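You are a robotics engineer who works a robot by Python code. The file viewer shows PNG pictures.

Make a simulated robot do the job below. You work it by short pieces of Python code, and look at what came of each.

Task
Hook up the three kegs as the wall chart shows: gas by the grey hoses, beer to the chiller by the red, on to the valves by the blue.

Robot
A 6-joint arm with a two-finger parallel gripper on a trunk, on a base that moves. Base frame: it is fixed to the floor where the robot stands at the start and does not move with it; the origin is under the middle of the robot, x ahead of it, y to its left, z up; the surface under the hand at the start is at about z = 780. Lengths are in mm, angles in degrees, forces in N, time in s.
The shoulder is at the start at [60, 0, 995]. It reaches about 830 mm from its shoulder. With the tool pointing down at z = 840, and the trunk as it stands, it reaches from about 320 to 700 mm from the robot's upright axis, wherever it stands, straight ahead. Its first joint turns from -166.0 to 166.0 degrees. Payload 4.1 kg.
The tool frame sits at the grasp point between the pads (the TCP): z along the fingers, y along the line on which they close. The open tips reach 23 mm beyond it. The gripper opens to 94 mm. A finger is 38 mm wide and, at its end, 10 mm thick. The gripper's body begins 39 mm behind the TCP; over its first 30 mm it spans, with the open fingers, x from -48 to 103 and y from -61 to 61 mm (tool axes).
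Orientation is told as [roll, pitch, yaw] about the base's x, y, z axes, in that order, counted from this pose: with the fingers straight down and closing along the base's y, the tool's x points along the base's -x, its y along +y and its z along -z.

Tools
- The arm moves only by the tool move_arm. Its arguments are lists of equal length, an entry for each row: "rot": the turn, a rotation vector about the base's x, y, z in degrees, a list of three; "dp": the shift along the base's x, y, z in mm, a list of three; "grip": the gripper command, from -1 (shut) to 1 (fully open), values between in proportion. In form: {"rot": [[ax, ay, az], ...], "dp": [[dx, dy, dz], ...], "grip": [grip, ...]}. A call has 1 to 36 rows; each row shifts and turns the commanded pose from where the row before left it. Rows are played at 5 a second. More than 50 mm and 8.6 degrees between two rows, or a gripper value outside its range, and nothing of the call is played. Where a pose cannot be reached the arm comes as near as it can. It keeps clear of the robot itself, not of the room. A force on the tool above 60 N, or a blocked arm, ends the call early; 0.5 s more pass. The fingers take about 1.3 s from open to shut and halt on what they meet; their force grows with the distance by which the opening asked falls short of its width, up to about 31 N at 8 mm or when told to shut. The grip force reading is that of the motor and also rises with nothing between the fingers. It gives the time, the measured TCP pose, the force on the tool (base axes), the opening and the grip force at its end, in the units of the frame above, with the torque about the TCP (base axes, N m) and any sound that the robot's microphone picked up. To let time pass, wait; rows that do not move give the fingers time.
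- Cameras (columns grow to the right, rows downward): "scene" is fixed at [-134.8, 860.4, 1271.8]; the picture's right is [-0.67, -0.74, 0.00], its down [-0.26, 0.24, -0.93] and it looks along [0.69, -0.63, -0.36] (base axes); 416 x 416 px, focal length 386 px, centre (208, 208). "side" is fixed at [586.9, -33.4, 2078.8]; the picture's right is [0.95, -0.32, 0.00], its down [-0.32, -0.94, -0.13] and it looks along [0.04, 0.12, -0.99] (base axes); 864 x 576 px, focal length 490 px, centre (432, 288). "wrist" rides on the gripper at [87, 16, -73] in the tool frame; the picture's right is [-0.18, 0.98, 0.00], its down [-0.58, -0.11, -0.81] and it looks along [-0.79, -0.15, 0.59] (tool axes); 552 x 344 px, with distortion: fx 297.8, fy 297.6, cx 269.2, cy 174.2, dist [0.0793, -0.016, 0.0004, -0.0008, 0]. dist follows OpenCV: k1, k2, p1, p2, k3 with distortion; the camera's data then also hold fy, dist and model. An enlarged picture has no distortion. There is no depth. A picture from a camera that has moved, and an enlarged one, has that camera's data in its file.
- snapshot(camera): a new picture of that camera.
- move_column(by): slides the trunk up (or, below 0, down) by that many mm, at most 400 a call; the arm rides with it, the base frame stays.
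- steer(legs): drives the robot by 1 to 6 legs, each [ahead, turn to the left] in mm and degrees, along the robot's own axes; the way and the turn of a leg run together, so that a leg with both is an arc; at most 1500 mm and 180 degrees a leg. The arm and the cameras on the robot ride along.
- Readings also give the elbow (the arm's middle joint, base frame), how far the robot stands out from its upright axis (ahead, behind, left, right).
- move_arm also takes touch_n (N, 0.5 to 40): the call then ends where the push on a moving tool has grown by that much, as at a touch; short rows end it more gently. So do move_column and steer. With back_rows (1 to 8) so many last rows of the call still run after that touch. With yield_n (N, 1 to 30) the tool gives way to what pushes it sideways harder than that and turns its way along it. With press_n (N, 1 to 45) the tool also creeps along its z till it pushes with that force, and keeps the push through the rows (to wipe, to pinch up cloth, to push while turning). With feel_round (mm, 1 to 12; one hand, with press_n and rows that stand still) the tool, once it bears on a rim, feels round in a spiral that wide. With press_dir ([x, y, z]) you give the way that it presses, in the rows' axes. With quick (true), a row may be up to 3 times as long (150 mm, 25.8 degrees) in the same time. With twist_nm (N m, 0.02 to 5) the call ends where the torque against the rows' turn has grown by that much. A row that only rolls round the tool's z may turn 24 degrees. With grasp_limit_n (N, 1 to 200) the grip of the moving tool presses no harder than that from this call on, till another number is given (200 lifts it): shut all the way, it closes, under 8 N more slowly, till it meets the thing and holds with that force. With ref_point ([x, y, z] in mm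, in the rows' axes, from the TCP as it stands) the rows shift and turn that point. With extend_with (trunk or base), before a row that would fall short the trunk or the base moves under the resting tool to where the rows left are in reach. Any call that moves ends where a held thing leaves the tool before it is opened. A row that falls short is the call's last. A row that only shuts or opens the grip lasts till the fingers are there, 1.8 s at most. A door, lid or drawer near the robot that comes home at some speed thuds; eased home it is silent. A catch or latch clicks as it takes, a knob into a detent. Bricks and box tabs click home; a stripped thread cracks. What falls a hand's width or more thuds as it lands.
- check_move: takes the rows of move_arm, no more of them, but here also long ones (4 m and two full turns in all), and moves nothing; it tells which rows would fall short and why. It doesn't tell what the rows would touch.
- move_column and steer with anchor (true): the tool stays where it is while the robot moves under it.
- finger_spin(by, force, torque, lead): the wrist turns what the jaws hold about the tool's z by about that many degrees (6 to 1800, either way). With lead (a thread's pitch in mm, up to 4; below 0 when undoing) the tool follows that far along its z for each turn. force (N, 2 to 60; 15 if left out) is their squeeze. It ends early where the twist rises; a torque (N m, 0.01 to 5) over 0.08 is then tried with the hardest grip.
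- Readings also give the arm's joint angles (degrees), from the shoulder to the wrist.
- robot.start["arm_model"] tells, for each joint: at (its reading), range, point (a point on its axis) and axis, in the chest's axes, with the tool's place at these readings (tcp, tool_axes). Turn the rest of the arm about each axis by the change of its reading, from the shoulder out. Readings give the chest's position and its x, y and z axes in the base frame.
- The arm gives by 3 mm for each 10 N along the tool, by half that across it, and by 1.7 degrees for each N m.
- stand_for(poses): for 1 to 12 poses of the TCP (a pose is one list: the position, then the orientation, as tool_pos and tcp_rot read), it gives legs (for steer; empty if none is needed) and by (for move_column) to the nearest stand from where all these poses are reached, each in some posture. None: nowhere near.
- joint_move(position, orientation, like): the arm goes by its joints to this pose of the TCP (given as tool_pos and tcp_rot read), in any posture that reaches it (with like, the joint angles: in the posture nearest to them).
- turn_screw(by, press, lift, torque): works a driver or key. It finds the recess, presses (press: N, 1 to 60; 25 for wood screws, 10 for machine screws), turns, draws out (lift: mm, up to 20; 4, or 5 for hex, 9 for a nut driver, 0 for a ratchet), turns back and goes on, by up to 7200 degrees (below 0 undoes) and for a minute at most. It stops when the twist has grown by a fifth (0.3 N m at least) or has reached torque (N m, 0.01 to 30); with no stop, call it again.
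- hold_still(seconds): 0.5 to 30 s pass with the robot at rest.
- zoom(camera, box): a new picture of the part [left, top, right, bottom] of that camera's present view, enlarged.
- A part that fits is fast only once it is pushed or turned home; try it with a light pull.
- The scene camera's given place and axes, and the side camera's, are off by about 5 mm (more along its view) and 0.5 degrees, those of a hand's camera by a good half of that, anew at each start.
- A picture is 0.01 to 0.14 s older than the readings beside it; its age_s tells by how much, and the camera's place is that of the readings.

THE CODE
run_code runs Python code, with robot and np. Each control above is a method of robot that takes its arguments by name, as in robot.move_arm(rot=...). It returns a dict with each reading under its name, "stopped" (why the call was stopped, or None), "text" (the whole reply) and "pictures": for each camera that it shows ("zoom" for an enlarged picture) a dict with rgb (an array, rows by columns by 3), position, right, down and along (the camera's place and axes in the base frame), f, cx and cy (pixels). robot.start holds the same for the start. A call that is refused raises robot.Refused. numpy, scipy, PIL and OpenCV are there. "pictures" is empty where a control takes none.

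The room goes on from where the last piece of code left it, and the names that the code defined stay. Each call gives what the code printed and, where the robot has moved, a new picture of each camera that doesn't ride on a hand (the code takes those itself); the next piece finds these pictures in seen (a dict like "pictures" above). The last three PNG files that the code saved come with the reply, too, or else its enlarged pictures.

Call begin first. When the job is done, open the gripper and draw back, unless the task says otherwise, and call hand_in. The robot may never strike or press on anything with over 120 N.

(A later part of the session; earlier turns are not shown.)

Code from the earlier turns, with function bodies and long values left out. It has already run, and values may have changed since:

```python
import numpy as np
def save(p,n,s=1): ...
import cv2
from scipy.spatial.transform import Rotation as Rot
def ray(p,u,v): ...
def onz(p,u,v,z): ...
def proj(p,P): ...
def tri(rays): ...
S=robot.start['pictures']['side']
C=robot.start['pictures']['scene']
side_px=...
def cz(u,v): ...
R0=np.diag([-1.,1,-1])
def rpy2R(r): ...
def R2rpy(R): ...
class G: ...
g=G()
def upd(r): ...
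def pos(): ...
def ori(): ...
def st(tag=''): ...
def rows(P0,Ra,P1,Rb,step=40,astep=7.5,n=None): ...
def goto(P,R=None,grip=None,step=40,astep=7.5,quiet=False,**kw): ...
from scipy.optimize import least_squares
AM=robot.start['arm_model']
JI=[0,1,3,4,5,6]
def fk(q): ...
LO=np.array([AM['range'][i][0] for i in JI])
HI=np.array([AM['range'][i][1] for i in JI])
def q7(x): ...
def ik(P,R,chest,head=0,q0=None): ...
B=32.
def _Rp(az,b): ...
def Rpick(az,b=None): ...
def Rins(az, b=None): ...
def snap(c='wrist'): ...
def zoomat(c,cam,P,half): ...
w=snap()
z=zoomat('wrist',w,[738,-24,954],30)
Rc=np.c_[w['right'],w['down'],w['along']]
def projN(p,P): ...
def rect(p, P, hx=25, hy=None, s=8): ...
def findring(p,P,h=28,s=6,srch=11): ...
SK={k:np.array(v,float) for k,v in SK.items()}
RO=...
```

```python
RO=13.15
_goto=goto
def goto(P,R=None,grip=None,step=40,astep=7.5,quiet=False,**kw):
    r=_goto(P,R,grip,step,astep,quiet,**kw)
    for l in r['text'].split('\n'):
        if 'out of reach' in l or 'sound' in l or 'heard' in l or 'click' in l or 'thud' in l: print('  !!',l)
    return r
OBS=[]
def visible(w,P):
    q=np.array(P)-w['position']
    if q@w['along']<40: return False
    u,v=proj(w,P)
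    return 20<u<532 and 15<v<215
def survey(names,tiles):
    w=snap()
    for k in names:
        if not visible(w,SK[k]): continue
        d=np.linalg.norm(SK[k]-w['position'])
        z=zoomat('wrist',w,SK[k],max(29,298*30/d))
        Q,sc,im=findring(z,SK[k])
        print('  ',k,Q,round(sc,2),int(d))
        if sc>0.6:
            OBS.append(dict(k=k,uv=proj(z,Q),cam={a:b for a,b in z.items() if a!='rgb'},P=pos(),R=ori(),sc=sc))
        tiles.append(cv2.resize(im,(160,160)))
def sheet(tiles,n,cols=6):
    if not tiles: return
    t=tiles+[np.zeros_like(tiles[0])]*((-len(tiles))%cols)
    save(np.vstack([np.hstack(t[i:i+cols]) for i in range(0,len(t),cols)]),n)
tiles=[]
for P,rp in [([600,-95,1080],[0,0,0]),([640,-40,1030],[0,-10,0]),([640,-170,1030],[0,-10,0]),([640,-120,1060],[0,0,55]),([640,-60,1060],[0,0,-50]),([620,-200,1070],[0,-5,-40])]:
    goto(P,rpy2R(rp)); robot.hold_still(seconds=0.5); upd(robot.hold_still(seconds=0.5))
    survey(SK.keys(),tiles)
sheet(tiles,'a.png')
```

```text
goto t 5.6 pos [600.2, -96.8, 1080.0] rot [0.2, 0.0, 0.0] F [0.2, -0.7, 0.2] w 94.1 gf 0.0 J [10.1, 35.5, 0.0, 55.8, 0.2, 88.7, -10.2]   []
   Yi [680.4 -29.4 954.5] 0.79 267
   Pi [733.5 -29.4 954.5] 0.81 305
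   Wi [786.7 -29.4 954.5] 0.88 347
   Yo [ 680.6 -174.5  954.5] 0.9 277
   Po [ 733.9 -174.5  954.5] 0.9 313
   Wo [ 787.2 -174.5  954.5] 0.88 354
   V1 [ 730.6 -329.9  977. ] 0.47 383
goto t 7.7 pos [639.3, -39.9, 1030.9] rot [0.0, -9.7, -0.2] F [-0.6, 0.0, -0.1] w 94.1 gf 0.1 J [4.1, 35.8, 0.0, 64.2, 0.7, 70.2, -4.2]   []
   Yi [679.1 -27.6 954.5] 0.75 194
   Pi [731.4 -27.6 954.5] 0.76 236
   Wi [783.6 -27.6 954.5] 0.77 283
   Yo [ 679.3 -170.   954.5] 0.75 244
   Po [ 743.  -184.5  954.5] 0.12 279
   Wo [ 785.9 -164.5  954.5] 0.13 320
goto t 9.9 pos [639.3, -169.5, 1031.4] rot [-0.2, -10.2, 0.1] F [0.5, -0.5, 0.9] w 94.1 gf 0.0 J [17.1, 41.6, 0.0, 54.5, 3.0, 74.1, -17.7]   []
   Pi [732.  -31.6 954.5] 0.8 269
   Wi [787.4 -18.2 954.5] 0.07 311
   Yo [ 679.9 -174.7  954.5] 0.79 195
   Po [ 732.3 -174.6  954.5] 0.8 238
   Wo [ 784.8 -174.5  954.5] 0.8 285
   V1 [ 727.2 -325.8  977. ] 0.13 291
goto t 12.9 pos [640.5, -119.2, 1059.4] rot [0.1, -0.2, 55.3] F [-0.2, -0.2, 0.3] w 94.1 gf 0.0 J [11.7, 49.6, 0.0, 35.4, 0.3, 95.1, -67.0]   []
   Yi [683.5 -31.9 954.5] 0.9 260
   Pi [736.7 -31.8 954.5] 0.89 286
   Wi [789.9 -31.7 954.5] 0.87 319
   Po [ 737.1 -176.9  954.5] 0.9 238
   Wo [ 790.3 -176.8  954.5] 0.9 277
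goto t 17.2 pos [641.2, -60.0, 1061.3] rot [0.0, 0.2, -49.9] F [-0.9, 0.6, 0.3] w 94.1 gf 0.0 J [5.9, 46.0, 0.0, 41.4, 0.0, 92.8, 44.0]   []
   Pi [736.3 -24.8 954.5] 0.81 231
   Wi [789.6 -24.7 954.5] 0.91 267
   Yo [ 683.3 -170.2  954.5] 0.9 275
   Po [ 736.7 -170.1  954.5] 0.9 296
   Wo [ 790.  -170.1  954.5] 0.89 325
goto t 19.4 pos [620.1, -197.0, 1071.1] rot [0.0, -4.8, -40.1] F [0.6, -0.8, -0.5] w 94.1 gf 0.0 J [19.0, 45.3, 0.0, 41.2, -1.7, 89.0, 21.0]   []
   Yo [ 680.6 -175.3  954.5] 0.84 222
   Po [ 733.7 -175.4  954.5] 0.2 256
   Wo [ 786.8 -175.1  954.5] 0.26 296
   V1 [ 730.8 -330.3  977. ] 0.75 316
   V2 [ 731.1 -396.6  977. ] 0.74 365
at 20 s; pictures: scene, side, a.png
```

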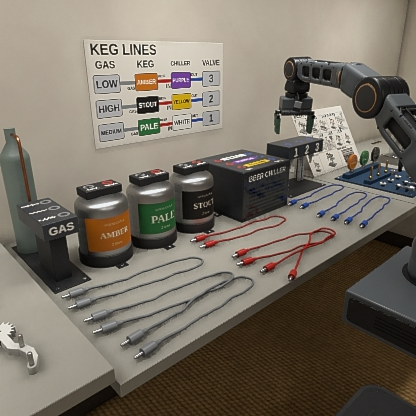

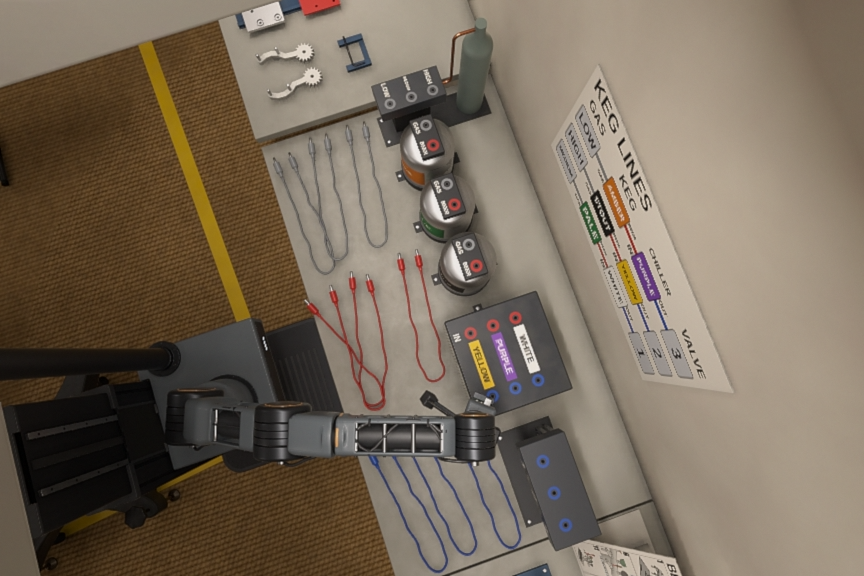

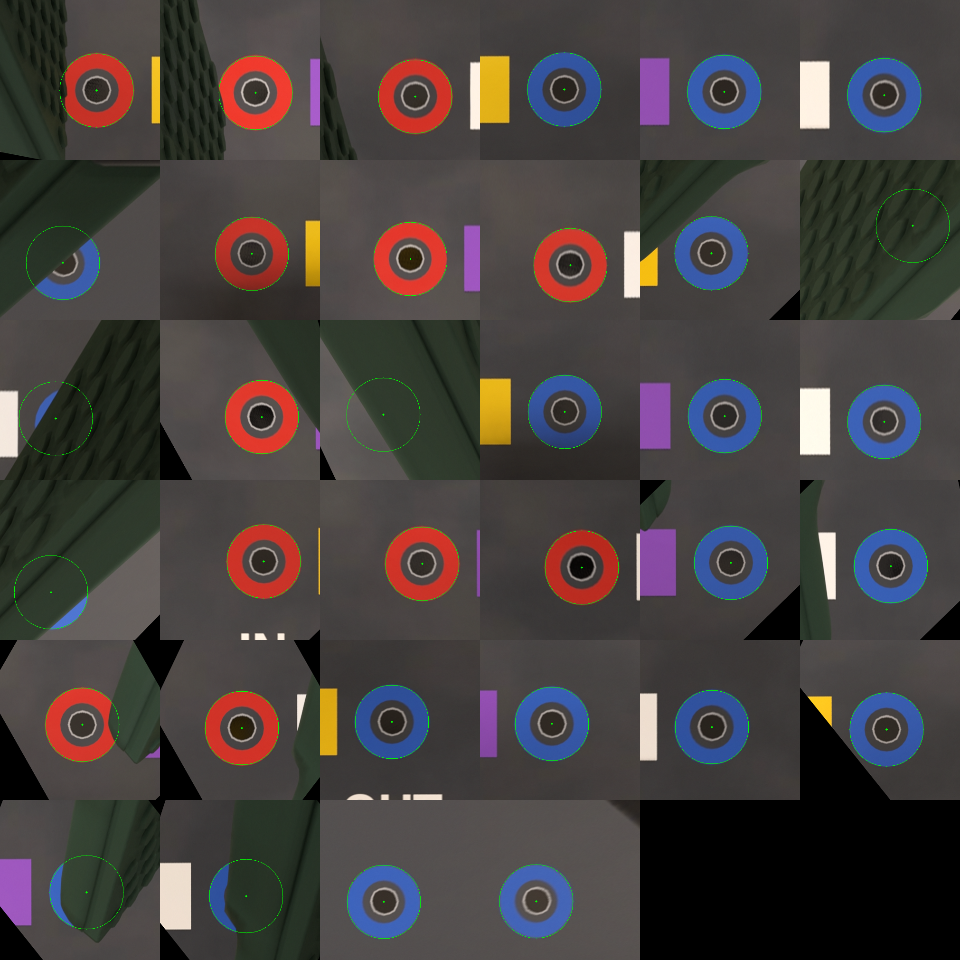

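```python
CAL=np.zeros(6)
def fix(cam,cal=None):
    cal=CAL if cal is None else cal
    Rc=np.c_[cam['right'],cam['down'],cam['along']]
    U,_,Vt=np.linalg.svd(Rc);Rc=U@Vt
    R2=Rc@Rot.from_rotvec(np.radians(cal[3:])).as_matrix()
    c=dict(cam);c['position']=cam['position']+Rc@cal[:3];c['right'],c['down'],c['along']=R2.T
    return c
def ba(obs,show=True):
    ks=sorted({o['k'] for o in obs})
    def f(x):
        res=[]
        for o in obs:
            c=fix(o['cam'],x[:6]);P=x[6+3*ks.index(o['k']):][:3]
            d=(P-c['position'])@c['along']
            res+=list((proj(c,P)-o['uv'])*d/c['f']/0.3)
        res+=list(x[:3]/3)+list(x[3:6]/0.3)
        for i,k in enumerate(ks): res+=list((x[6+3*i:9+3*i]-SK[k])/10)
        return np.array(res)
    s=least_squares(f,np.r_[CAL,np.concatenate([SK[k] for k in ks])],loss='soft_l1')
    cov=np.linalg.inv(s.jac.T@s.jac);sd=np.sqrt(np.diag(cov))
    print('cal',np.round(s.x[:6],2).tolist(),'sd',np.round(sd[:6],2).tolist(),'rms mm',np.sqrt(np.mean((s.fun[:2*len(obs)]*.3)**2)))
    out={k:s.x[6+3*i:9+3*i] for i,k in enumerate(ks)}
    for i,k in enumerate(ks): print(k,out[k],sd[6+3*i:9+3*i],sum(o['k']==k for o in obs))
    return s.x[:6],out
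cal,out=ba(OBS)
```

```text
cal [-0.64, -1.08, 2.26, -0.11, 0.37, 0.01] sd [0.86, 1.42, 0.85, 0.13, 0.18, 0.11] rms mm 0.45374945001946704
Pi [740.3 -26.6 948.4] [0.6 0.4 1.5] 5
Po [ 741.3 -174.9  948.3] [0.6 0.4 1.5] 4
V1 [ 736.2 -334.6  972.4] [5.9 6.9 5.4] 1
V2 [ 737.4 -403.   971.9] [5.1 8.  4.8] 1
Wi [795.  -26.4 948.4] [1.  0.5 1.5] 4
Wo [ 795.8 -174.5  948.4] [0.9 0.5 1.5] 4
Yi [685.5 -27.4 948.7] [0.5 0.4 1.4] 3
Yo [ 687.4 -176.1  947.2] [0.5 0.5 1.4] 5
at 20 s; pictures: none, as the robot has not moved
```

```python
CAL=cal; SK.update({k:v for k,v in out.items() if k[0]!='V'})
goto([420,-20,1150],rpy2R([0,0,0]))
s=snap('side'); save((255*(s['rgb']/255.)**0.6).astype(np.uint8),'a.png',1.5)
for n,(u,v) in dict(a=(0,400),b=(30,540),c=(0,95),d=(150,40),e=(5,185)).items(): print(n,onz(S,u,v,780),onz(S,u,v,0))
for n,(u,v) in dict(basefl=(313,320),basefr=(345,435),basebr=(230,470),w1=(175,493),w2=(55,562)).items(): print(n,onz(S,u,v,200),onz(S,u,v,0))
for n,(u,v) in dict(trunkfl=(262,320),trunkfr=(290,400),table2=(255,138),t2b=(220,20)).items(): print(n,onz(S,u,v,780))
```

```text
goto t 22.2 pos [419.6, -21.6, 1146.2] rot [-0.3, -0.3, 0.2] F [1.0, -0.1, 0.0] w 94.1 gf 0.0 J [3.1, -3.1, 0.0, 96.9, -0.4, 85.8, -3.3]   []
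a [-516.3  206.9  780. ] [-1178.9   351.2     0. ]
b [-519.3 -155.3  780. ] [-1183.7  -228.5     0. ]
c [-334.8 1033.2  780. ] [-888.3 1673.8    0. ]
d [ 107.1 1059.3  780. ] [-181.  1715.6    0. ]
e [-378.4  770.9  780. ] [-958.2 1254.     0. ]
basefl [192.3 223.5 200. ] [150.3 250.9   0. ]
basefr [ 179.9 -224.4  200. ] [ 136.6 -244.7    0. ]
basebr [-259.7 -207.6  200. ] [-349.9 -226.1    0. ]
w1 [-473.  -220.9  200. ] [-585.8 -240.9    0. ]
w2 [-944.7 -312.4  200. ] [-1107.7  -342.1     0. ]
trunkfl [186.1 187.7 780. ]
trunkfr [196.8 -35.3 780. ]
table2 [309.4 680.3 780. ]
t2b [ 313.2 1054.8  780. ]
at 22 s; pictures: scene, side, a.png
```

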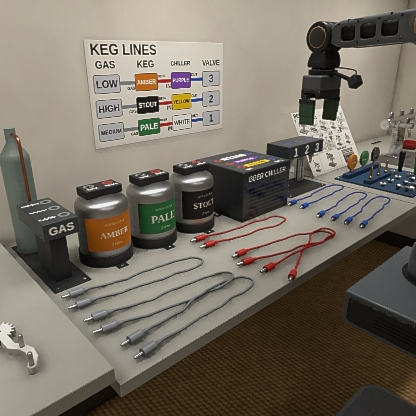

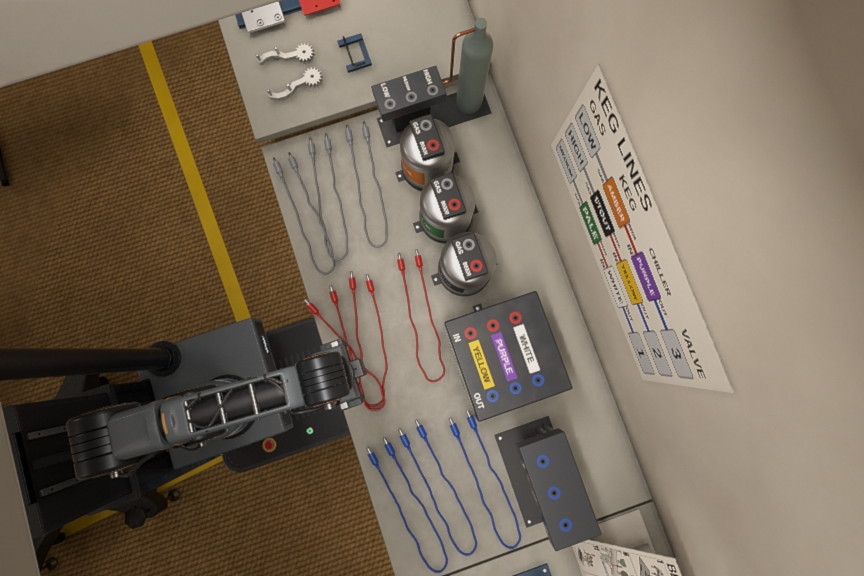

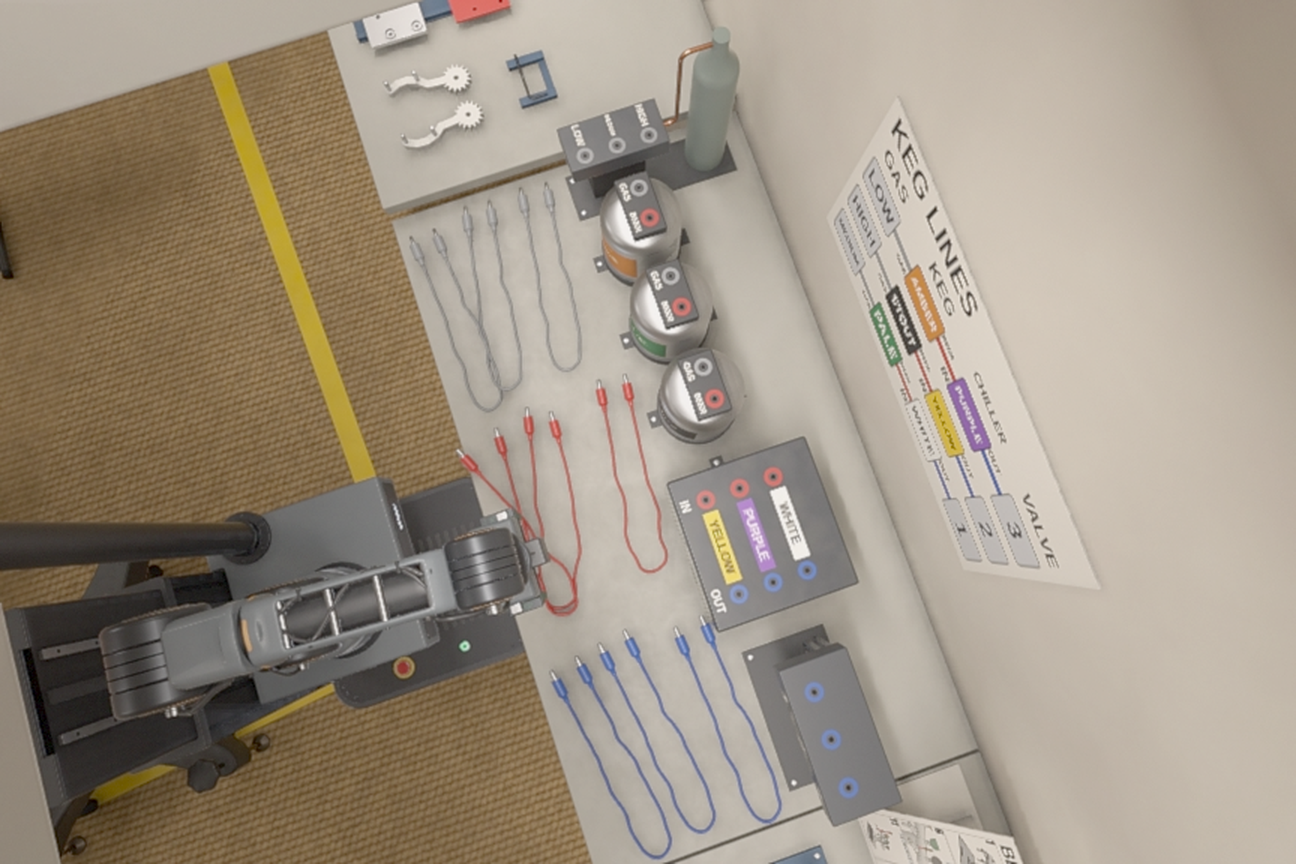

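```python
def base(): return g.r['robot x, y, heading']
upd(robot.move_column(by=90)); st('col')
r=upd(robot.steer(legs=[[-50,0],[0,90],[350,0],[0,-90]])); print(r['text'])
```

```text
col t 23.8 pos [419.6, -19.7, 1234.9] rot [-0.3, -0.3, 0.1] F [0.6, 1.4, 0.5] w 94.1 gf 0.1 J [3.1, -2.8, 0.0, 96.6, -0.3, 86.0, -3.2]   []
time: 34.1
tool_pos: [375.9, 341.4, 1237.8]
tcp_rot: [-0.3, -0.3, 0.4]
wrist_force: [0.0, 0.7, -0.6]
wrist_torque: [-0.01, 0.0, -0.02]
gripper_width: 94.1
gripper_force: 0.0
joint angles: [3.1, -2.7, 0.0, 96.2, -0.3, 86.2, -3.3]
elbow: [35.7, 359.2, 1398.9]
trunk travel left (down, up): [-515.0, 75.0]
robot x, y, heading: [-45.6, 362.7, 0.4]
stands out: [468.0, 258.0, 276.0, 268.0]
chest position: [-43.6, 358.7, 1084.5]
chest axes: [[1.0, 0.0052, 0.0], [-0.0052, 1.0, -0.0001], [0.0, 0.0001, 1.0]]
at 34 s; pictures: scene, side
```

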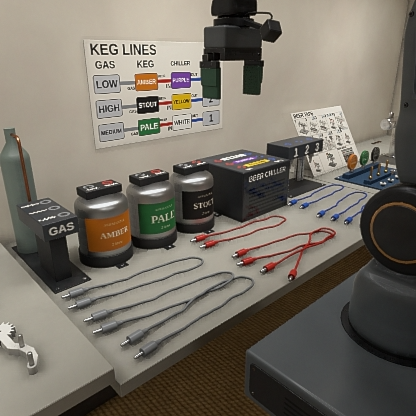

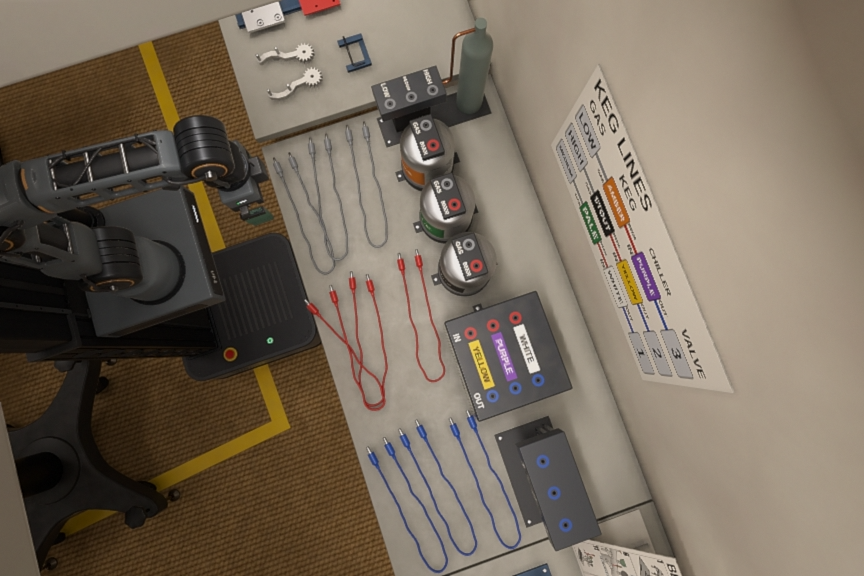

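```python
r=upd(robot.steer(legs=[[75,0]])); st(); print(base())
def cz2(u,v): return (0+u/832*230,140+v/832*230)
sc2=dict(LOW=cz2(230,269),MED=cz2(196,246),HIGH=cz2(165,224),Ag=cz2(319,170),Ab=cz2(388,154),Pg=cz2(506,127),Pb=cz2(564,114),Sg=cz2(662,91),Sb=cz2(711,80))
for k in sc2:
    P,e=tri([ray(S,*side_px[k]),ray(C,*sc2[k])]); print(k,P,e); SK[k]=P+[2,-2,-6]
tiles=[]
KN=list(sc2)
for P,rp in [([640,140,1090],[0,0,0]),([650,290,1070],[0,-5,0]),([650,430,1070],[0,-5,0]),([630,570,1080],[0,-5,0])]:
    goto(P,rpy2R(rp)); upd(robot.hold_still(seconds=0.5))
    survey(KN,tiles)
sheet(tiles,'a.png')
```

```text
t 35.2 pos [448.7, 341.3, 1237.5] rot [-0.3, -0.3, 0.3] F [0.0, -0.2, 1.1] w 94.1 gf 0.1 J [3.1, -2.8, 0.0, 96.2, -0.3, 86.3, -3.2]   []
[28.6, 359.0, -0.1]
LOW [681.  563.  949.9] [1.8, 1.8]
MED [736.2 562.9 949.7] [2.3, 2.3]
HIGH [790.4 562.8 950.4] [2.7, 2.7]
Ag [742.8 470.3 979.6] [1.5, 1.5]
Ab [742.4 417.5 979.9] [0.8, 0.8]
Pg [743.1 318.5 980.4] [0.5, 0.5]
Pb [743.2 266.1 980.8] [0.9, 0.9]
Sg [744.3 166.3 981.3] [0.5, 0.5]
Sb [743.8 114.4 982. ] [0.0, 0.0]
goto t 37.5 pos [640.1, 137.2, 1091.2] rot [0.0, 0.2, 0.0] F [0.7, -1.3, 0.4] w 94.1 gf 0.1 J [22.2, 47.8, 0.0, 48.2, -0.1, 84.2, -21.9]   []
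   Pg [750.6 321.6 974.4] 0.41 314
   Pb [749.5 268.6 974.8] 0.21 291
   Sg [749.8 166.4 975.3] 0.48 270
   Sb [748.9 113.7 976. ] 0.59 272
goto t 39.2 pos [654.8, 292.2, 1069.5] rot [-0.1, -5.0, -0.1] F [-0.2, 0.2, 0.7] w 94.1 gf 0.0 J [7.3, 37.8, 0.0, 69.0, 0.5, 68.2, -7.0]   []
   Ab [750.9 420.3 973.9] 0.5 267
   Pg [751.6 317.  974.4] 0.39 244
   Pb [750.9 263.6 974.8] 0.46 248
   Sg [743.3 162.6 975.3] 0.11 283
   Sb [749.6 109.4 976. ] 0.48 312
goto t 40.9 pos [645.6, 431.0, 1069.5] rot [-0.4, -5.0, 0.4] F [0.4, 0.2, -0.6] w 94.1 gf 0.0 J [-7.4, 36.2, 0.0, 71.8, -1.0, 67.0, 7.6]   []
   MED [746.6 566.7 943.7] 0.4 289
   HIGH [785.  567.4 944.4] 0.1 326
   Ag [755.  469.9 973.6] 0.34 251
   Ab [753.9 415.5 973.9] 0.38 251
   Pg [756.2 314.3 974.4] 0.12 281
   Pb [752.1 258.4 974.8] 0.1 309
goto t 42.6 pos [631.0, 568.4, 1077.3] rot [0.3, -5.2, 0.0] F [-1.0, 0.3, -0.1] w 94.1 gf 0.0 J [-21.3, 40.4, 0.0, 63.3, -1.7, 71.4, 22.2]   []
   LOW [690.5 563.6 943.9] 0.41 246
   MED [746.9 563.6 943.7] 0.4 282
   HIGH [802.1 563.8 944.4] 0.43 322
   Ag [753.9 467.4 973.6] 0.41 290
   Ab [732.9 426.1 973.9] 0.08 315
   Pg [752.9 312.1 974.4] 0.42 378
at 43 s; pictures: scene, side, a.png
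```

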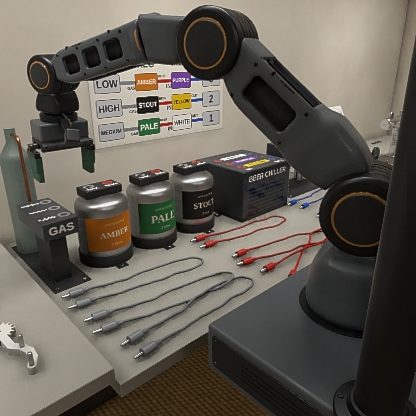

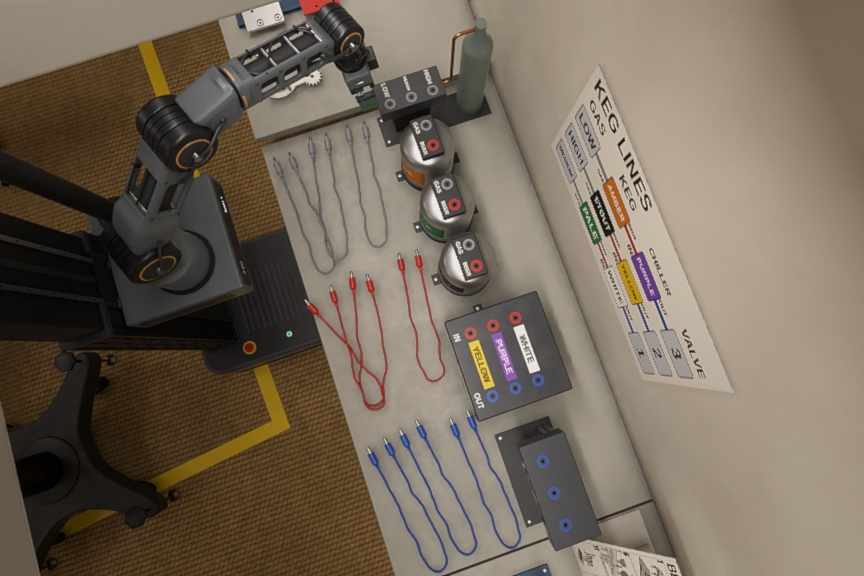

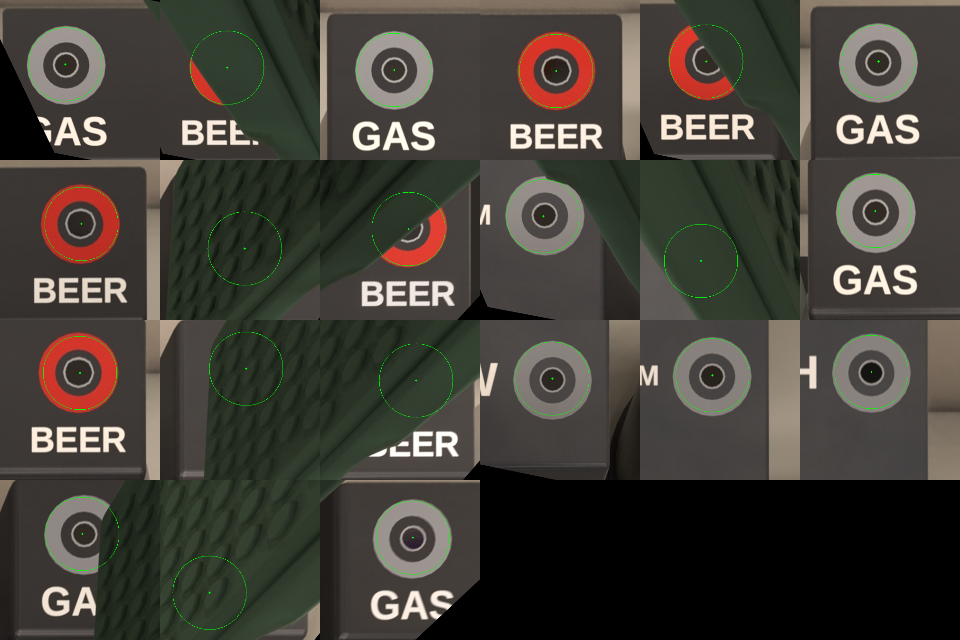

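```python
def fkw(r):
    p,R,_=fk(r['joint angles']); A=np.array(r['chest axes']).T
    return A@p+r['chest position']
for i in range(3):
    r=upd(robot.hold_still(seconds=0.5)); print(r['tool_pos'],r['tcp_rot'],fkw(r),r['chest position'],base())
for i in range(6):
    r=upd(robot.move_arm(rot=[[0,0,0]],dp=[[0,0,10*(-1)**i]],grip=[1])); print('mv',r['tool_pos'],r['tcp_rot'],fkw(r),r['chest position'],base())
    r=upd(robot.hold_still(seconds=0.5)); print('  ',r['tool_pos'],r['tcp_rot'],fkw(r),r['chest position'],base())
```

```text
[631.2, 568.7, 1077.3] [0.4, -5.1, -0.1] [ 632.6  568.1 1077.9] [30.8, 358.4, 1084.6] [28.6, 359.0, -0.1]
[631.2, 568.7, 1077.3] [0.4, -5.1, -0.1] [ 632.6  568.1 1077.9] [30.8, 358.4, 1084.6] [28.6, 359.0, -0.1]
[631.2, 568.7, 1077.3] [0.4, -5.1, -0.1] [ 632.6  568.1 1077.9] [30.8, 358.4, 1084.6] [28.6, 359.0, -0.1]
mv [631.4, 567.0, 1087.5] [0.4, -5.1, -0.1] [ 632.2  566.8 1087.7] [30.8, 358.4, 1084.6] [28.6, 359.0, -0.1]
   [631.5, 567.1, 1087.6] [0.4, -5.1, -0.1] [ 632.6  567.  1088.3] [30.8, 358.4, 1084.6] [28.6, 359.0, -0.1]
mv [630.2, 567.3, 1079.5] [0.4, -5.1, -0.1] [ 631.4  566.5 1079. ] [30.7, 358.3, 1084.6] [28.6, 359.0, -0.1]
   [631.3, 567.1, 1079.4] [0.4, -5.1, -0.1] [ 631.9  566.8 1078.1] [30.8, 358.4, 1084.6] [28.6, 359.0, -0.1]
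mv [630.2, 568.9, 1088.7] [0.4, -5.1, -0.1] [ 631.5  567.6 1089.1] [30.8, 358.4, 1084.6] [28.6, 359.0, -0.1]
   [630.4, 568.9, 1088.6] [0.4, -5.1, -0.1] [ 631.5  567.6 1089.1] [30.8, 358.4, 1084.6] [28.6, 359.0, -0.1]
mv [631.1, 568.3, 1078.7] [0.4, -5.1, -0.2] [ 631.6  567.7 1079.7] [30.8, 358.4, 1084.6] [28.6, 359.0, -0.1]
   [631.0, 568.3, 1078.8] [0.4, -5.1, 0.0] [ 631.6  567.7 1079.7] [30.8, 358.4, 1084.6] [28.6, 359.0, -0.1]
mv [630.0, 569.2, 1090.0] [0.4, -5.1, 0.0] [ 631.5  567.6 1089.8] [30.7, 358.3, 1084.6] [28.6, 359.0, -0.1]
   [630.3, 569.3, 1089.7] [0.4, -5.1, 0.0] [ 631.6  567.7 1088.7] [30.8, 358.4, 1084.6] [28.6, 359.0, -0.1]
mv [629.6, 568.7, 1080.1] [0.4, -5.2, -0.1] [ 631.9  567.9 1080.4] [30.7, 358.4, 1084.6] [28.6, 359.0, -0.1]
   [629.9, 568.2, 1078.2] [0.5, -5.2, -0.1] [ 631.2  567.6 1079.5] [30.8, 358.4, 1084.6] [28.6, 359.0, -0.1]
at 51 s; pictures: scene, side
```

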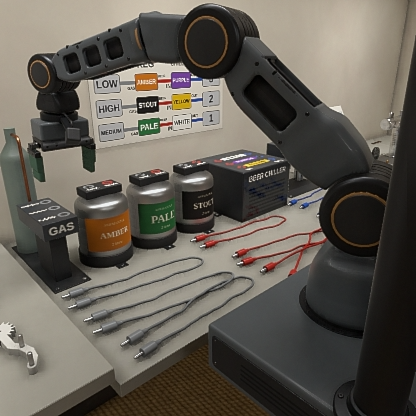

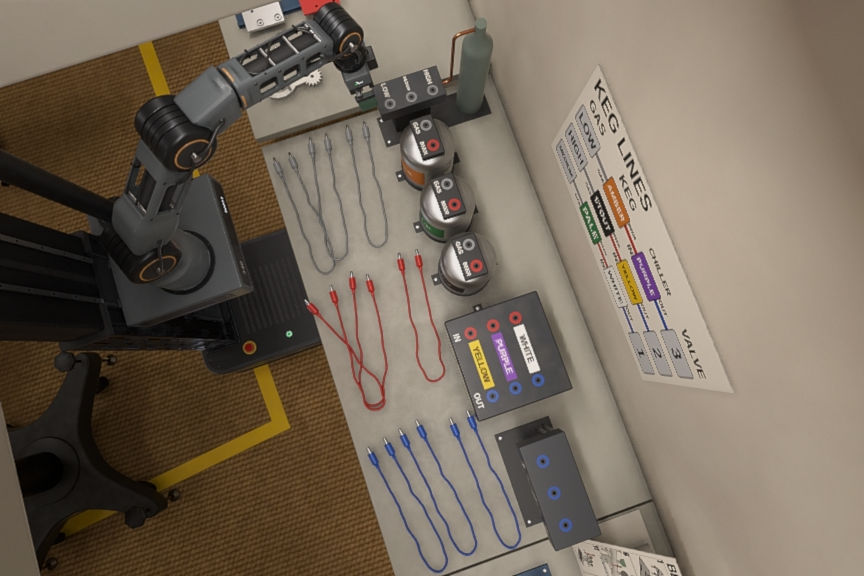

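```python
def findring(p,P,h=30,s=6,ROs=np.arange(12.6,14.8,0.2)):
    im=rect(p,P,h,s=s); f=cv2.GaussianBlur(im.astype(np.float32),(0,0),1.2)
    gx=cv2.Sobel(f,cv2.CV_32F,1,0);gy=cv2.Sobel(f,cv2.CV_32F,0,1)
    m=np.sqrt((gx**2+gy**2).sum(-1)); m=np.minimum(m,np.percentile(m,96))
    n=int(16*s); yy,xx=np.mgrid[-n:n+1,-n:n+1]/s; rr=np.hypot(xx,yy)
    best=None
    for RO in ROs:
      for k2,k3 in ((.585,.355),(.52,.30)):
        T=(np.exp(-((rr-RO)/.45)**2)+.7*np.exp(-((rr-RO*k2)/.45)**2)+.7*np.exp(-((rr-RO*k3)/.55)**2)).astype(np.float32)
        c=cv2.matchTemplate(m,T,cv2.TM_CCOEFF_NORMED)
        if best is None or c.max()>best[0]: best=(c.max(),c,RO)
    sc,c,RO=best
    i,j=np.unravel_index(np.argmax(c),c.shape)
    di=dj=0
    if 0<i<c.shape[0]-1 and 0<j<c.shape[1]-1:
        di=.5*(c[i-1,j]-c[i+1,j])/(c[i-1,j]-2*sc+c[i+1,j]); dj=.5*(c[i,j-1]-c[i,j+1])/(c[i,j-1]-2*sc+c[i,j+1])
    ii,jj=i+di+n,j+dj+n
    Q=np.array([P[0]+h-ii/s,P[1]+h-jj/s,P[2]])
    im=im.copy(); cv2.circle(im,(int(round(jj)),int(round(ii))),int(RO*s),(0,255,0),1); cv2.circle(im,(int(round(jj)),int(round(ii))),2,(0,255,0),-1)
    g.RO=RO
    return Q,float(sc),im
g.view=0
vid={}
for o in OBS: o['v']=vid.setdefault(tuple(o['P']),len(vid))
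g.view=len(vid)
def survey(names,tiles):
    w=snap(); g.view+=1
    for k in names:
        if not visible(w,SK[k]): continue
        d=np.linalg.norm(SK[k]-w['position'])
        if d>340: continue
        z=zoomat('wrist',w,SK[k],max(29,298*30/d)); zf=fix(z)
        Q,sc,im=findring(zf,SK[k])
        if sc>0.6:
            print('  ',k,Q,round(sc,2),int(d),round(g.RO,1))
            OBS.append(dict(k=k,uv=proj(zf,Q),cam={a:b for a,b in z.items() if a!='rgb'},P=pos(),R=ori(),sc=sc,v=g.view))
            tiles.append(cv2.resize(im,(160,160)))
def ba(obs):
    ks=sorted({o['k'] for o in obs}); vs=sorted({o['v'] for o in obs}); n0=6+3*len(ks)
    def f(x):
        res=[]
        for o in obs:
            c=fix(o['cam'],x[:6]+x[n0+6*vs.index(o['v']):][:6]);P=x[6+3*ks.index(o['k']):][:3]
            d=(P-c['position'])@c['along']
            res+=list((proj(c,P)-o['uv'])*d/c['f']/0.15)
        res+=list(x[:3]/3)+list(x[3:6]/0.3)
        for i,k in enumerate(ks): res+=list((x[6+3*i:9+3*i]-SK[k])/20)
        res+=list((x[n0:].reshape(-1,6)/[.7,.7,.7,.1,.1,.1]).ravel())
        return np.array(res)
    s=least_squares(f,np.r_[CAL,np.concatenate([SK[k] for k in ks]),np.zeros(6*len(vs))],max_nfev=6)
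    cov=np.linalg.inv(s.jac.T@s.jac);sd=np.sqrt(np.diag(cov))
    print('cal',np.round(s.x[:6],2).tolist(),'sd',np.round(sd[:6],2).tolist(),'rms mm',np.sqrt(np.mean((s.fun[:2*len(obs)]*.15)**2)),'view rms',np.round(s.x[n0:].reshape(-1,6).std(0),2).tolist())
    out={k:s.x[6+3*i:9+3*i] for i,k in enumerate(ks)}
    for i,k in enumerate(ks): print(k,out[k],sd[6+3*i:9+3*i],sum(o['k']==k for o in obs))
    return s.x[:6],out
for k in KN: SK[k]=SK[k]+[3,0,3]
def settle(t=0.5): return upd(robot.hold_still(seconds=t))
tiles=[]
for P,rp in [([690,560,1040],[0,-20,0]),([690,500,1070],[0,-10,50]),([720,430,1040],[0,-25,0]),([700,370,1070],[0,-10,55]),([700,380,1070],[0,-10,-55]),([720,290,1040],[0,-25,0]),([690,230,1070],[0,-10,-55]),([710,140,1040],[0,-25,0]),([680,100,1070],[0,-10,45])]:
    goto(P,rpy2R(rp),step=30); settle()
    survey(KN+['Yi','Pi','Wi'],tiles)
sheet(tiles,'a.png',8)
cal,out=ba(OBS)
```

```text
goto t 52.3 pos [690.0, 561.5, 1040.1] rot [-0.3, -20.0, 0.2] F [-0.3, 0.0, 0.5] w 94.1 gf 0.1 J [-20.2, 45.0, 0.0, 63.6, -8.9, 53.0, 24.6]   []
   MED [742.3 563.9 946.7] 0.82 205 13.4
   HIGH [796.  564.3 947.4] 0.84 248 13.4
   Ab [748.3 419.7 976.9] 0.83 251 13.4
goto t 54.5 pos [689.9, 498.1, 1072.2] rot [-0.2, -10.1, 50.3] F [0.0, 0.6, -0.3] w 94.1 gf 0.1 J [-11.0, 47.3, 0.0, 52.9, 6.5, 71.9, -40.4]   []
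   LOW [687.7 564.9 946.9] 0.79 231 13.4
   MED [742.7 565.6 946.7] 0.84 253 13.4
   HIGH [797.  565.5 947.4] 0.84 284 13.4
   Ag [749.2 471.5 976.6] 0.81 203 13.4
goto t 56.9 pos [721.9, 429.1, 1039.3] rot [0.4, -25.2, -0.6] F [0.0, 0.2, 0.3] w 94.1 gf 0.1 J [-6.9, 41.9, 0.0, 70.3, -4.2, 43.0, 10.1]   []
   Ag [749.8 469.7 976.6] 0.81 164 13.4
   Ab [749.7 417.8 976.9] 0.86 165 13.4
   Pg [749.7 318.7 977.4] 0.82 208 13.4
goto t 59.5 pos [698.8, 372.0, 1070.5] rot [0.1, -9.6, 54.9] F [0.5, -0.1, 0.0] w 94.1 gf 0.0 J [1.4, 47.5, 0.0, 52.7, 8.4, 74.7, -57.9]   []
   MED [742.1 566.3 946.7] 0.76 336 13.6
   Ag [748.8 471.9 976.6] 0.83 255 13.6
   Ab [748.8 419.2 976.9] 0.85 223 13.6
goto t 63.3 pos [700.1, 378.5, 1070.2] rot [-0.3, -10.2, -54.7] F [0.9, -0.4, -0.5] w 94.1 gf 0.0 J [-4.1, 48.3, 0.0, 51.4, -9.1, 75.5, 61.1]   []
   Pg [748.8 314.8 977.4] 0.82 230 13.6
   Pb [749.  263.1 977.8] 0.83 268 13.6
goto t 65.8 pos [721.7, 289.8, 1042.1] rot [0.0, -25.4, -0.5] F [-0.3, 0.8, -0.2] w 94.1 gf 0.1 J [7.3, 41.6, 0.0, 70.4, 4.3, 42.9, -9.2]   []
   Pg [749.1 317.6 977.4] 0.82 164 13.4
   Pb [748.9 265.9 977.8] 0.87 170 13.4
   Sg [749.  167.2 978.3] 0.82 218 13.4
goto t 68.2 pos [688.7, 230.7, 1069.3] rot [0.1, -10.0, -54.9] F [0.0, -0.4, 0.1] w 94.1 gf 0.0 J [10.5, 46.7, 0.0, 54.3, -7.2, 71.8, 46.5]   []
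   Sg [745.3 165.7 978.3] 0.82 237 13.4
   Sb [745.2 115.3 979. ] 0.85 273 13.4
goto t 70.9 pos [709.0, 138.9, 1040.2] rot [0.0, -24.7, 0.2] F [-0.5, 1.2, -0.2] w 94.1 gf 0.1 J [22.3, 47.9, 0.0, 59.5, 12.0, 50.1, -28.1]   []
   Sg [748.5 165.  978.3] 0.8 174 13.4
   Sb [747.7 114.1 979. ] 0.84 178 13.2
   Wi [799.3 -24.8 948.4] 0.89 292 13.4
goto t 73.2 pos [679.8, 101.5, 1068.6] rot [-0.3, -9.9, 45.2] F [0.2, 1.3, 0.3] w 94.1 gf 0.1 J [26.5, 68.4, 0.0, 14.3, 9.3, 93.7, -70.4]   []
   Pb [746.6 264.6 977.8] 0.86 304 13.4
   Sg [746.5 165.3 978.3] 0.84 242 13.2
   Sb [746.  113.9 979. ] 0.87 219 13.2
cal [1.08, 1.52, -1.3, 0.01, -0.03, 0.05] sd [0.61, 1.49, 0.77, 0.1, 0.13, 0.07] rms mm 0.015674837730372038 view rms [0.41, 0.41, 0.21, 0.03, 0.04, 0.01]
Ab [747.6 418.1 979.5] [0.7 0.6 1.7] 3
Ag [747.4 470.3 979.5] [0.8 0.6 1.7] 3
HIGH [796.3 564.6 949.6] [1.2 0.7 1.8] 2
LOW [686.1 564.5 949.4] [ 6.3 11.2 15.4] 1
MED [741.3 564.6 949.4] [0.9 0.7 1.7] 3
Pb [747.1 265.8 979.9] [0.6 0.6 1.6] 3
Pg [747.  318.1 979.9] [0.6 0.6 1.7] 3
Pi [741.2 -26.  950.1] [0.6 0.6 1.8] 5
Po [ 741.5 -176.   950. ] [0.7 0.6 1.9] 4
Sb [746.6 114.1 980.4] [0.6 0.6 1.7] 3
Sg [746.7 165.8 980.2] [0.6 0.6 1.7] 4
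V1 [ 737.  -335.4  974.6] [11.1 13.2 10.2] 1
V2 [ 737.4 -404.1  974.3] [ 9.6 15.2  8.9] 1
Wi [796.3 -26.  950.1] [0.7 0.6 1.8] 5
Wo [ 796.4 -176.   950.1] [0.9 0.6 1.9] 4
Yi [686.2 -26.  950.1] [0.6 0.5 1.8] 3
Yo [ 686.4 -176.   950. ] [0.7 0.6 1.9] 5
at 74 s; pictures: scene, side, a.png
```

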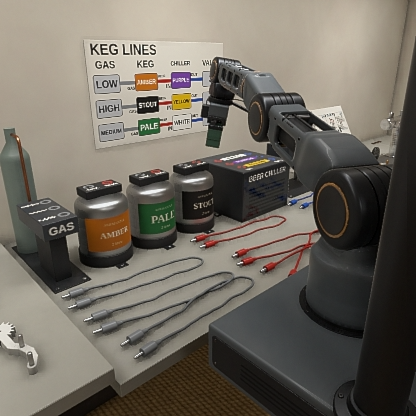

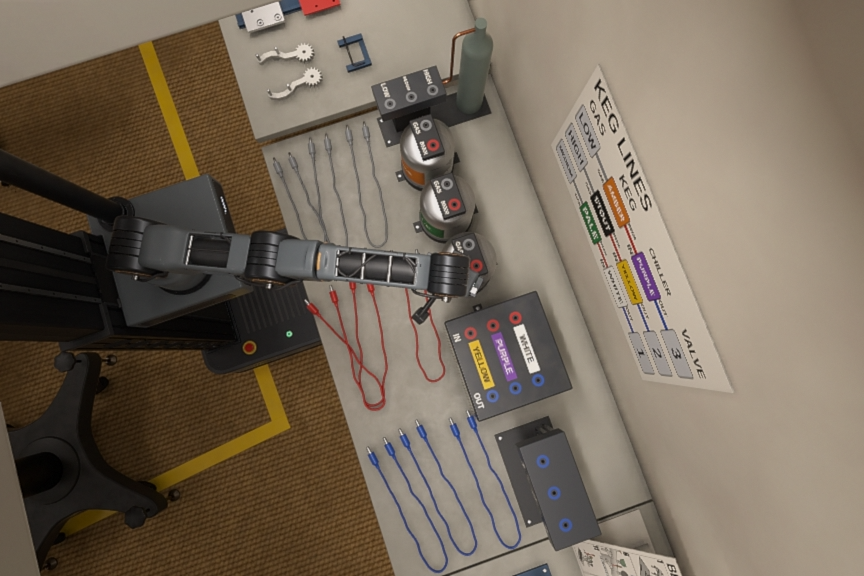

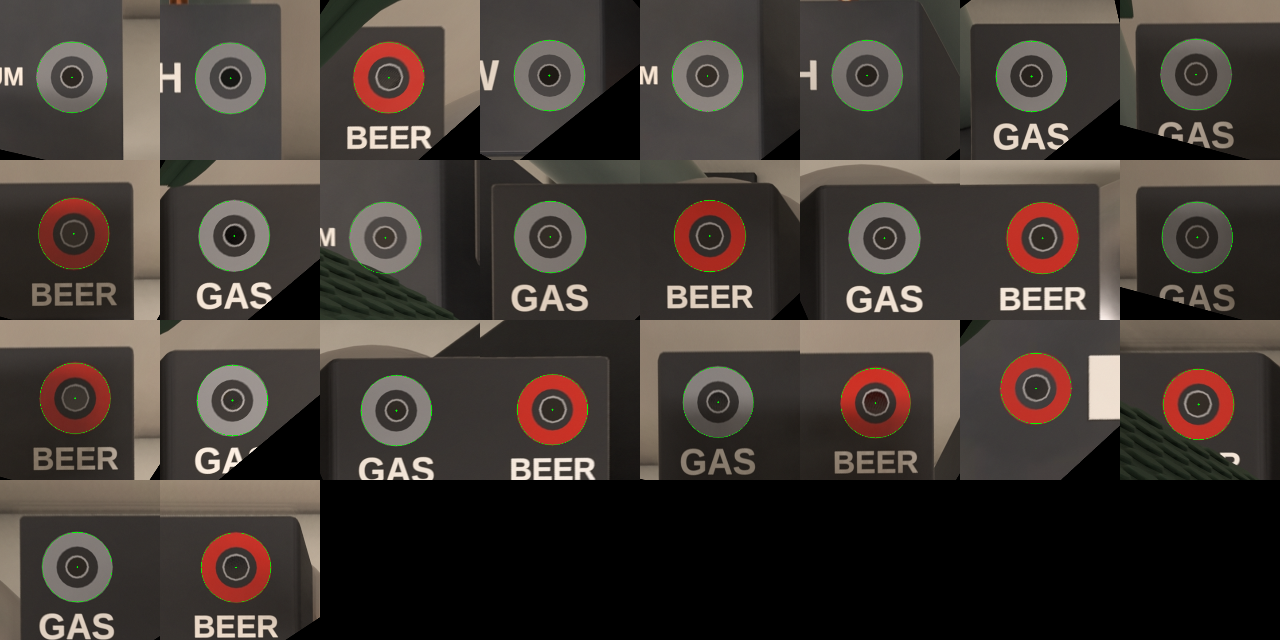

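```python
CAL=cal; SK.update(out)
for k in SK:
    if k[0]!='V': SK[k][2]=980. if SK[k][2]>965 else 950.
goto([560,250,1130],rpy2R([0,-10,0]),step=30)
goto([400,380,1100],rpy2R([0,0,0]),step=30)
FC={}
for cn in ('side','scene'):
    c0=snap(cn); ob=[];tiles=[]
    for k in SK:
        if k[0]=='V': continue
        z=zoomat(cn,c0,SK[k],48 if cn=='side' else 35)
        Q,sc,im=findring(z,SK[k],h=34,ROs=[13.0,13.3]); tiles.append(cv2.resize(im,(120,120)))
        if sc>0.45: ob.append((k,z,proj(z,Q)))
    def f(x):
        r=[]
        for k,z,uv in ob:
            c=fix(z,x); r+=list((proj(c,SK[k])-uv)/1.0)
        return np.r_[r,x[:2]/5,x[2]/8,x[3:]/.5]
    s=least_squares(f,np.zeros(6),loss='soft_l1'); FC[cn]=s.x
    print(cn,len(ob),np.round(s.x,2).tolist(),np.sqrt(np.mean(s.fun[:-6]**2)))
    sheet(tiles,cn+'.png',8)
def ortho(p,x0,x1,y0,y1,z,s=2,grid=50,gam=0.8):
    im=rect(p,[(x0+x1)/2,(y0+y1)/2,z],int((x1-x0)/2),int((y1-y0)/2),s=s)
    im=(255*(im/255.)**gam).astype(np.uint8).copy()
    if grid:
      for x in range(int(np.ceil(x0/grid)*grid),int(x1)+1,grid):
        i=int(round((x1-x)*s)); cv2.putText(im,str(x),(2,i+4),0,.4,(255,255,0),1)
        for y in range(int(np.ceil(y0/grid)*grid),int(y1)+1,grid):
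            j=int(round((y1-y)*s)); cv2.drawMarker(im,(j,i),(0,255,255),cv2.MARKER_CROSS,5,1)
      for y in range(int(np.ceil(y0/grid)*grid),int(y1)+1,grid):
        j=int(round((y1-y)*s)); cv2.putText(im,str(y),(j-12,im.shape[0]-4),0,.4,(255,255,0),1)
    return im
def sidezoom(x0,x1,y0,y1,z=789):
    pts=np.array([proj(S,[x,y,z]) for x in (x0,x1) for y in (y0,y1)])
    a=np.maximum(np.floor(pts.min(0)),0);b=np.minimum(np.ceil(pts.max(0)),[864,576])
    return fix(robot.zoom(camera='side',box=[int(a[0]),int(a[1]),int(b[0]),int(b[1])])['pictures']['zoom'],FC['side'])
z=sidezoom(300,860,200,680); save(ortho(z,300,860,200,680,785,s=2),'a.png')
```

```text
goto t 75.9 pos [562.6, 250.7, 1132.9] rot [0.2, -10.0, 0.1] F [0.7, -0.5, 0.6] w 94.1 gf 0.0 J [14.3, 16.6, 0.0, 91.0, 3.0, 62.7, -15.2]   []
goto t 77.9 pos [399.1, 377.1, 1099.6] rot [0.1, -0.2, -0.1] F [-0.7, 0.8, 0.7] w 94.1 gf 0.0 J [-3.2, -7.8, 0.0, 125.3, 0.1, 62.4, 3.5]   []
side 15 [-0.42, 1.07, -1.89, 0.05, 0.18, 0.09] 0.4888737306721607
scene 11 [0.84, -5.41, -10.84, -0.39, -0.13, 0.4] 0.2744807059312488
at 78 s; pictures: scene, side, side.png, scene.png, a.png
```

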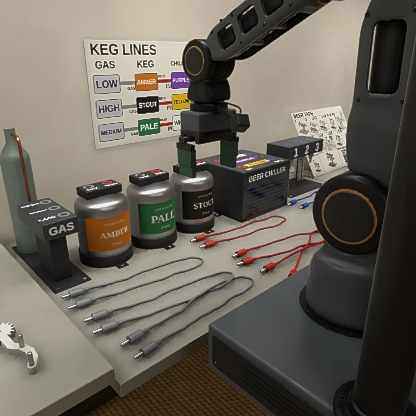

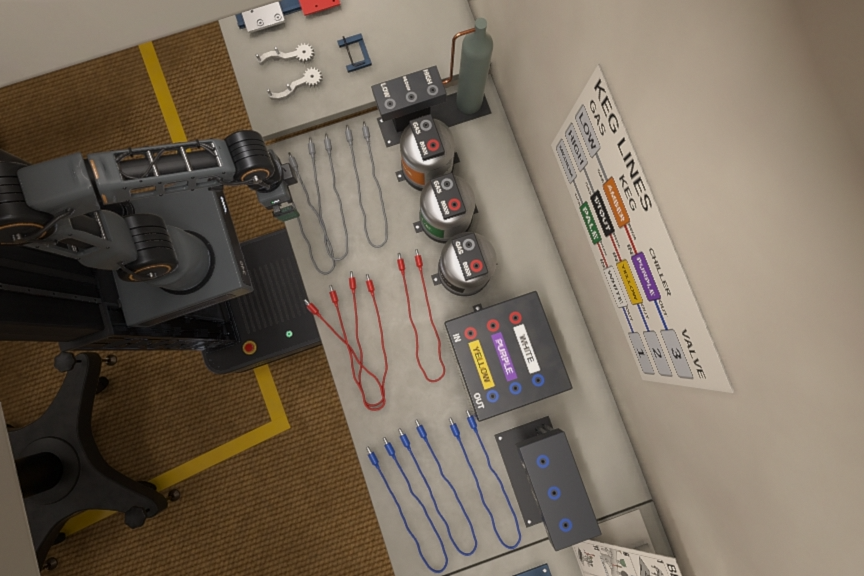

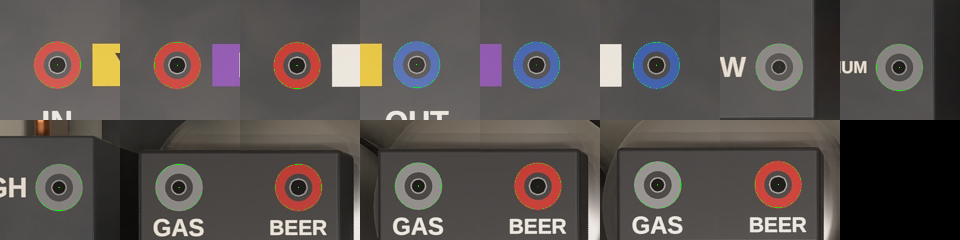

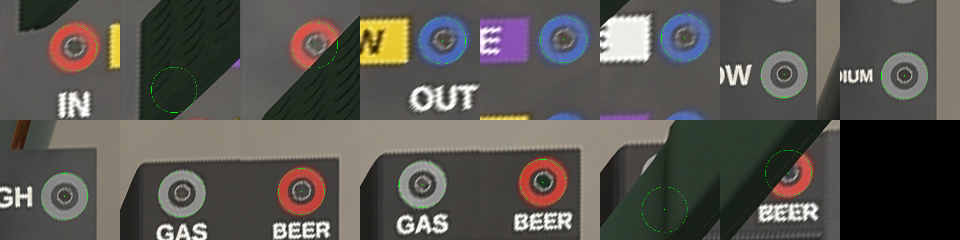

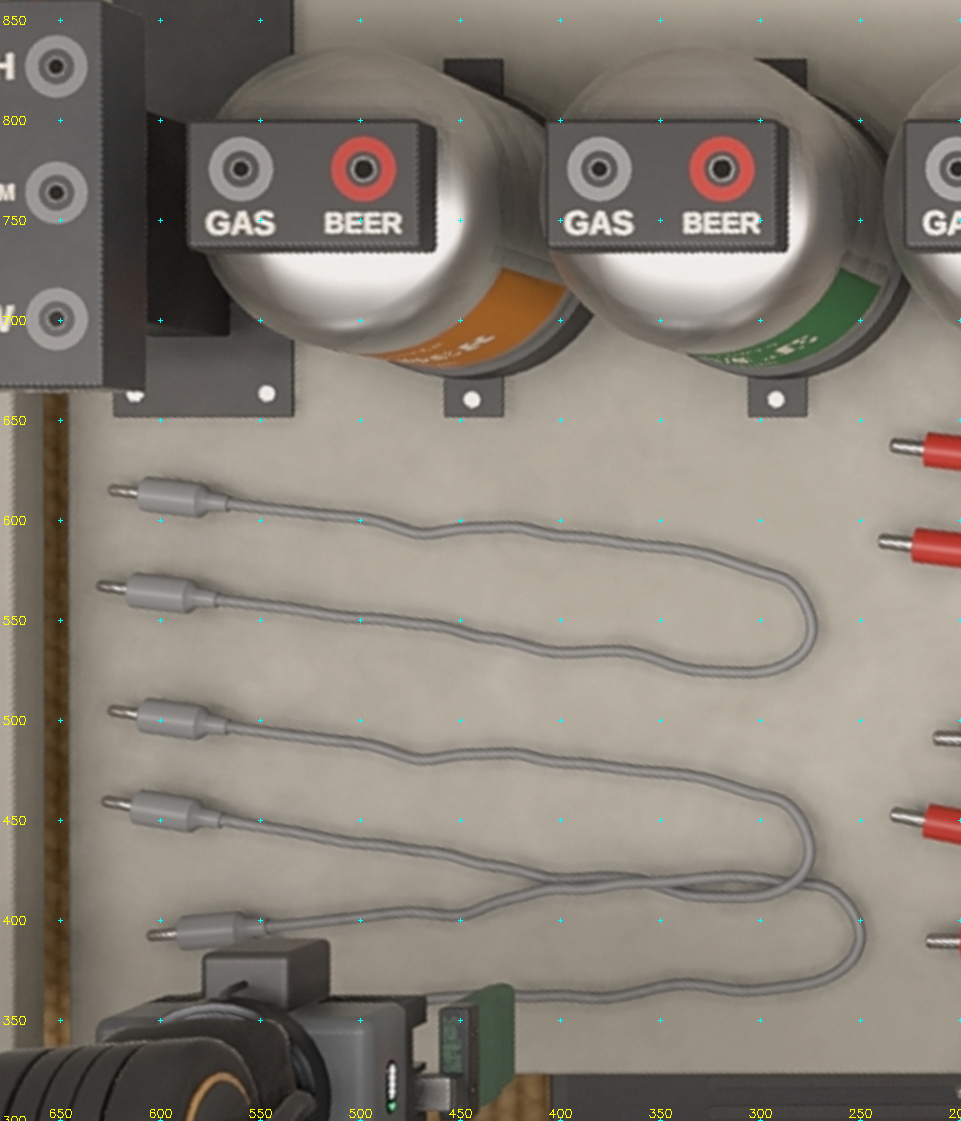

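```python
def chk(P,R):
    ro,dp=rows(pos(),ori(),P,R,n=4)
    r=robot.check_move(rot=ro,dp=dp,grip=[g.grip]*4); return r['text']
print(onz(fix(S,FC['side']),650,500,780),onz(fix(S,FC['side']),500,130,780))
print(chk([560,560,930],Rpick(85)))
goto([500,520,1000],Rpick(85,55),step=30)
goto([590,580,890],Rpick(85),step=25,grip=0.0); settle(1.0); st()
w=snap(); save(w,'a.png',2)
z=fix(zoomat('wrist',w,[612,595,789],60)); save(ortho(z,572,652,545,645,789,s=8,grid=10,gam=1),'b.png')
```

```text
[ 992.1 -569.8  780. ] [967.6 482.2 780. ]
every row is in reach
goto t 81.1 pos [498.9, 523.3, 999.5] rot [-0.2, 35.2, -95.2] F [0.1, 0.6, -0.2] w 94.1 gf 0.1 J [-8.5, 21.3, 0.0, 115.0, 50.1, 46.8, 67.5]   []
goto t 83.2 pos [591.9, 580.6, 889.0] rot [0.2, 58.0, -94.8] F [0.0, 0.9, 0.1] w 46.9 gf 0.1 J [-7.9, 53.6, 0.0, 91.9, 80.3, 56.9, 41.1]   []
 t 84.2 pos [591.8, 580.7, 889.1] rot [0.2, 57.8, -94.6] F [0.7, 0.3, -0.4] w 46.9 gf 0.0 J [-7.9, 53.6, 0.0, 91.9, 80.2, 56.9, 41.2]   []
at 84 s; pictures: scene, side, a.png, b.png
```

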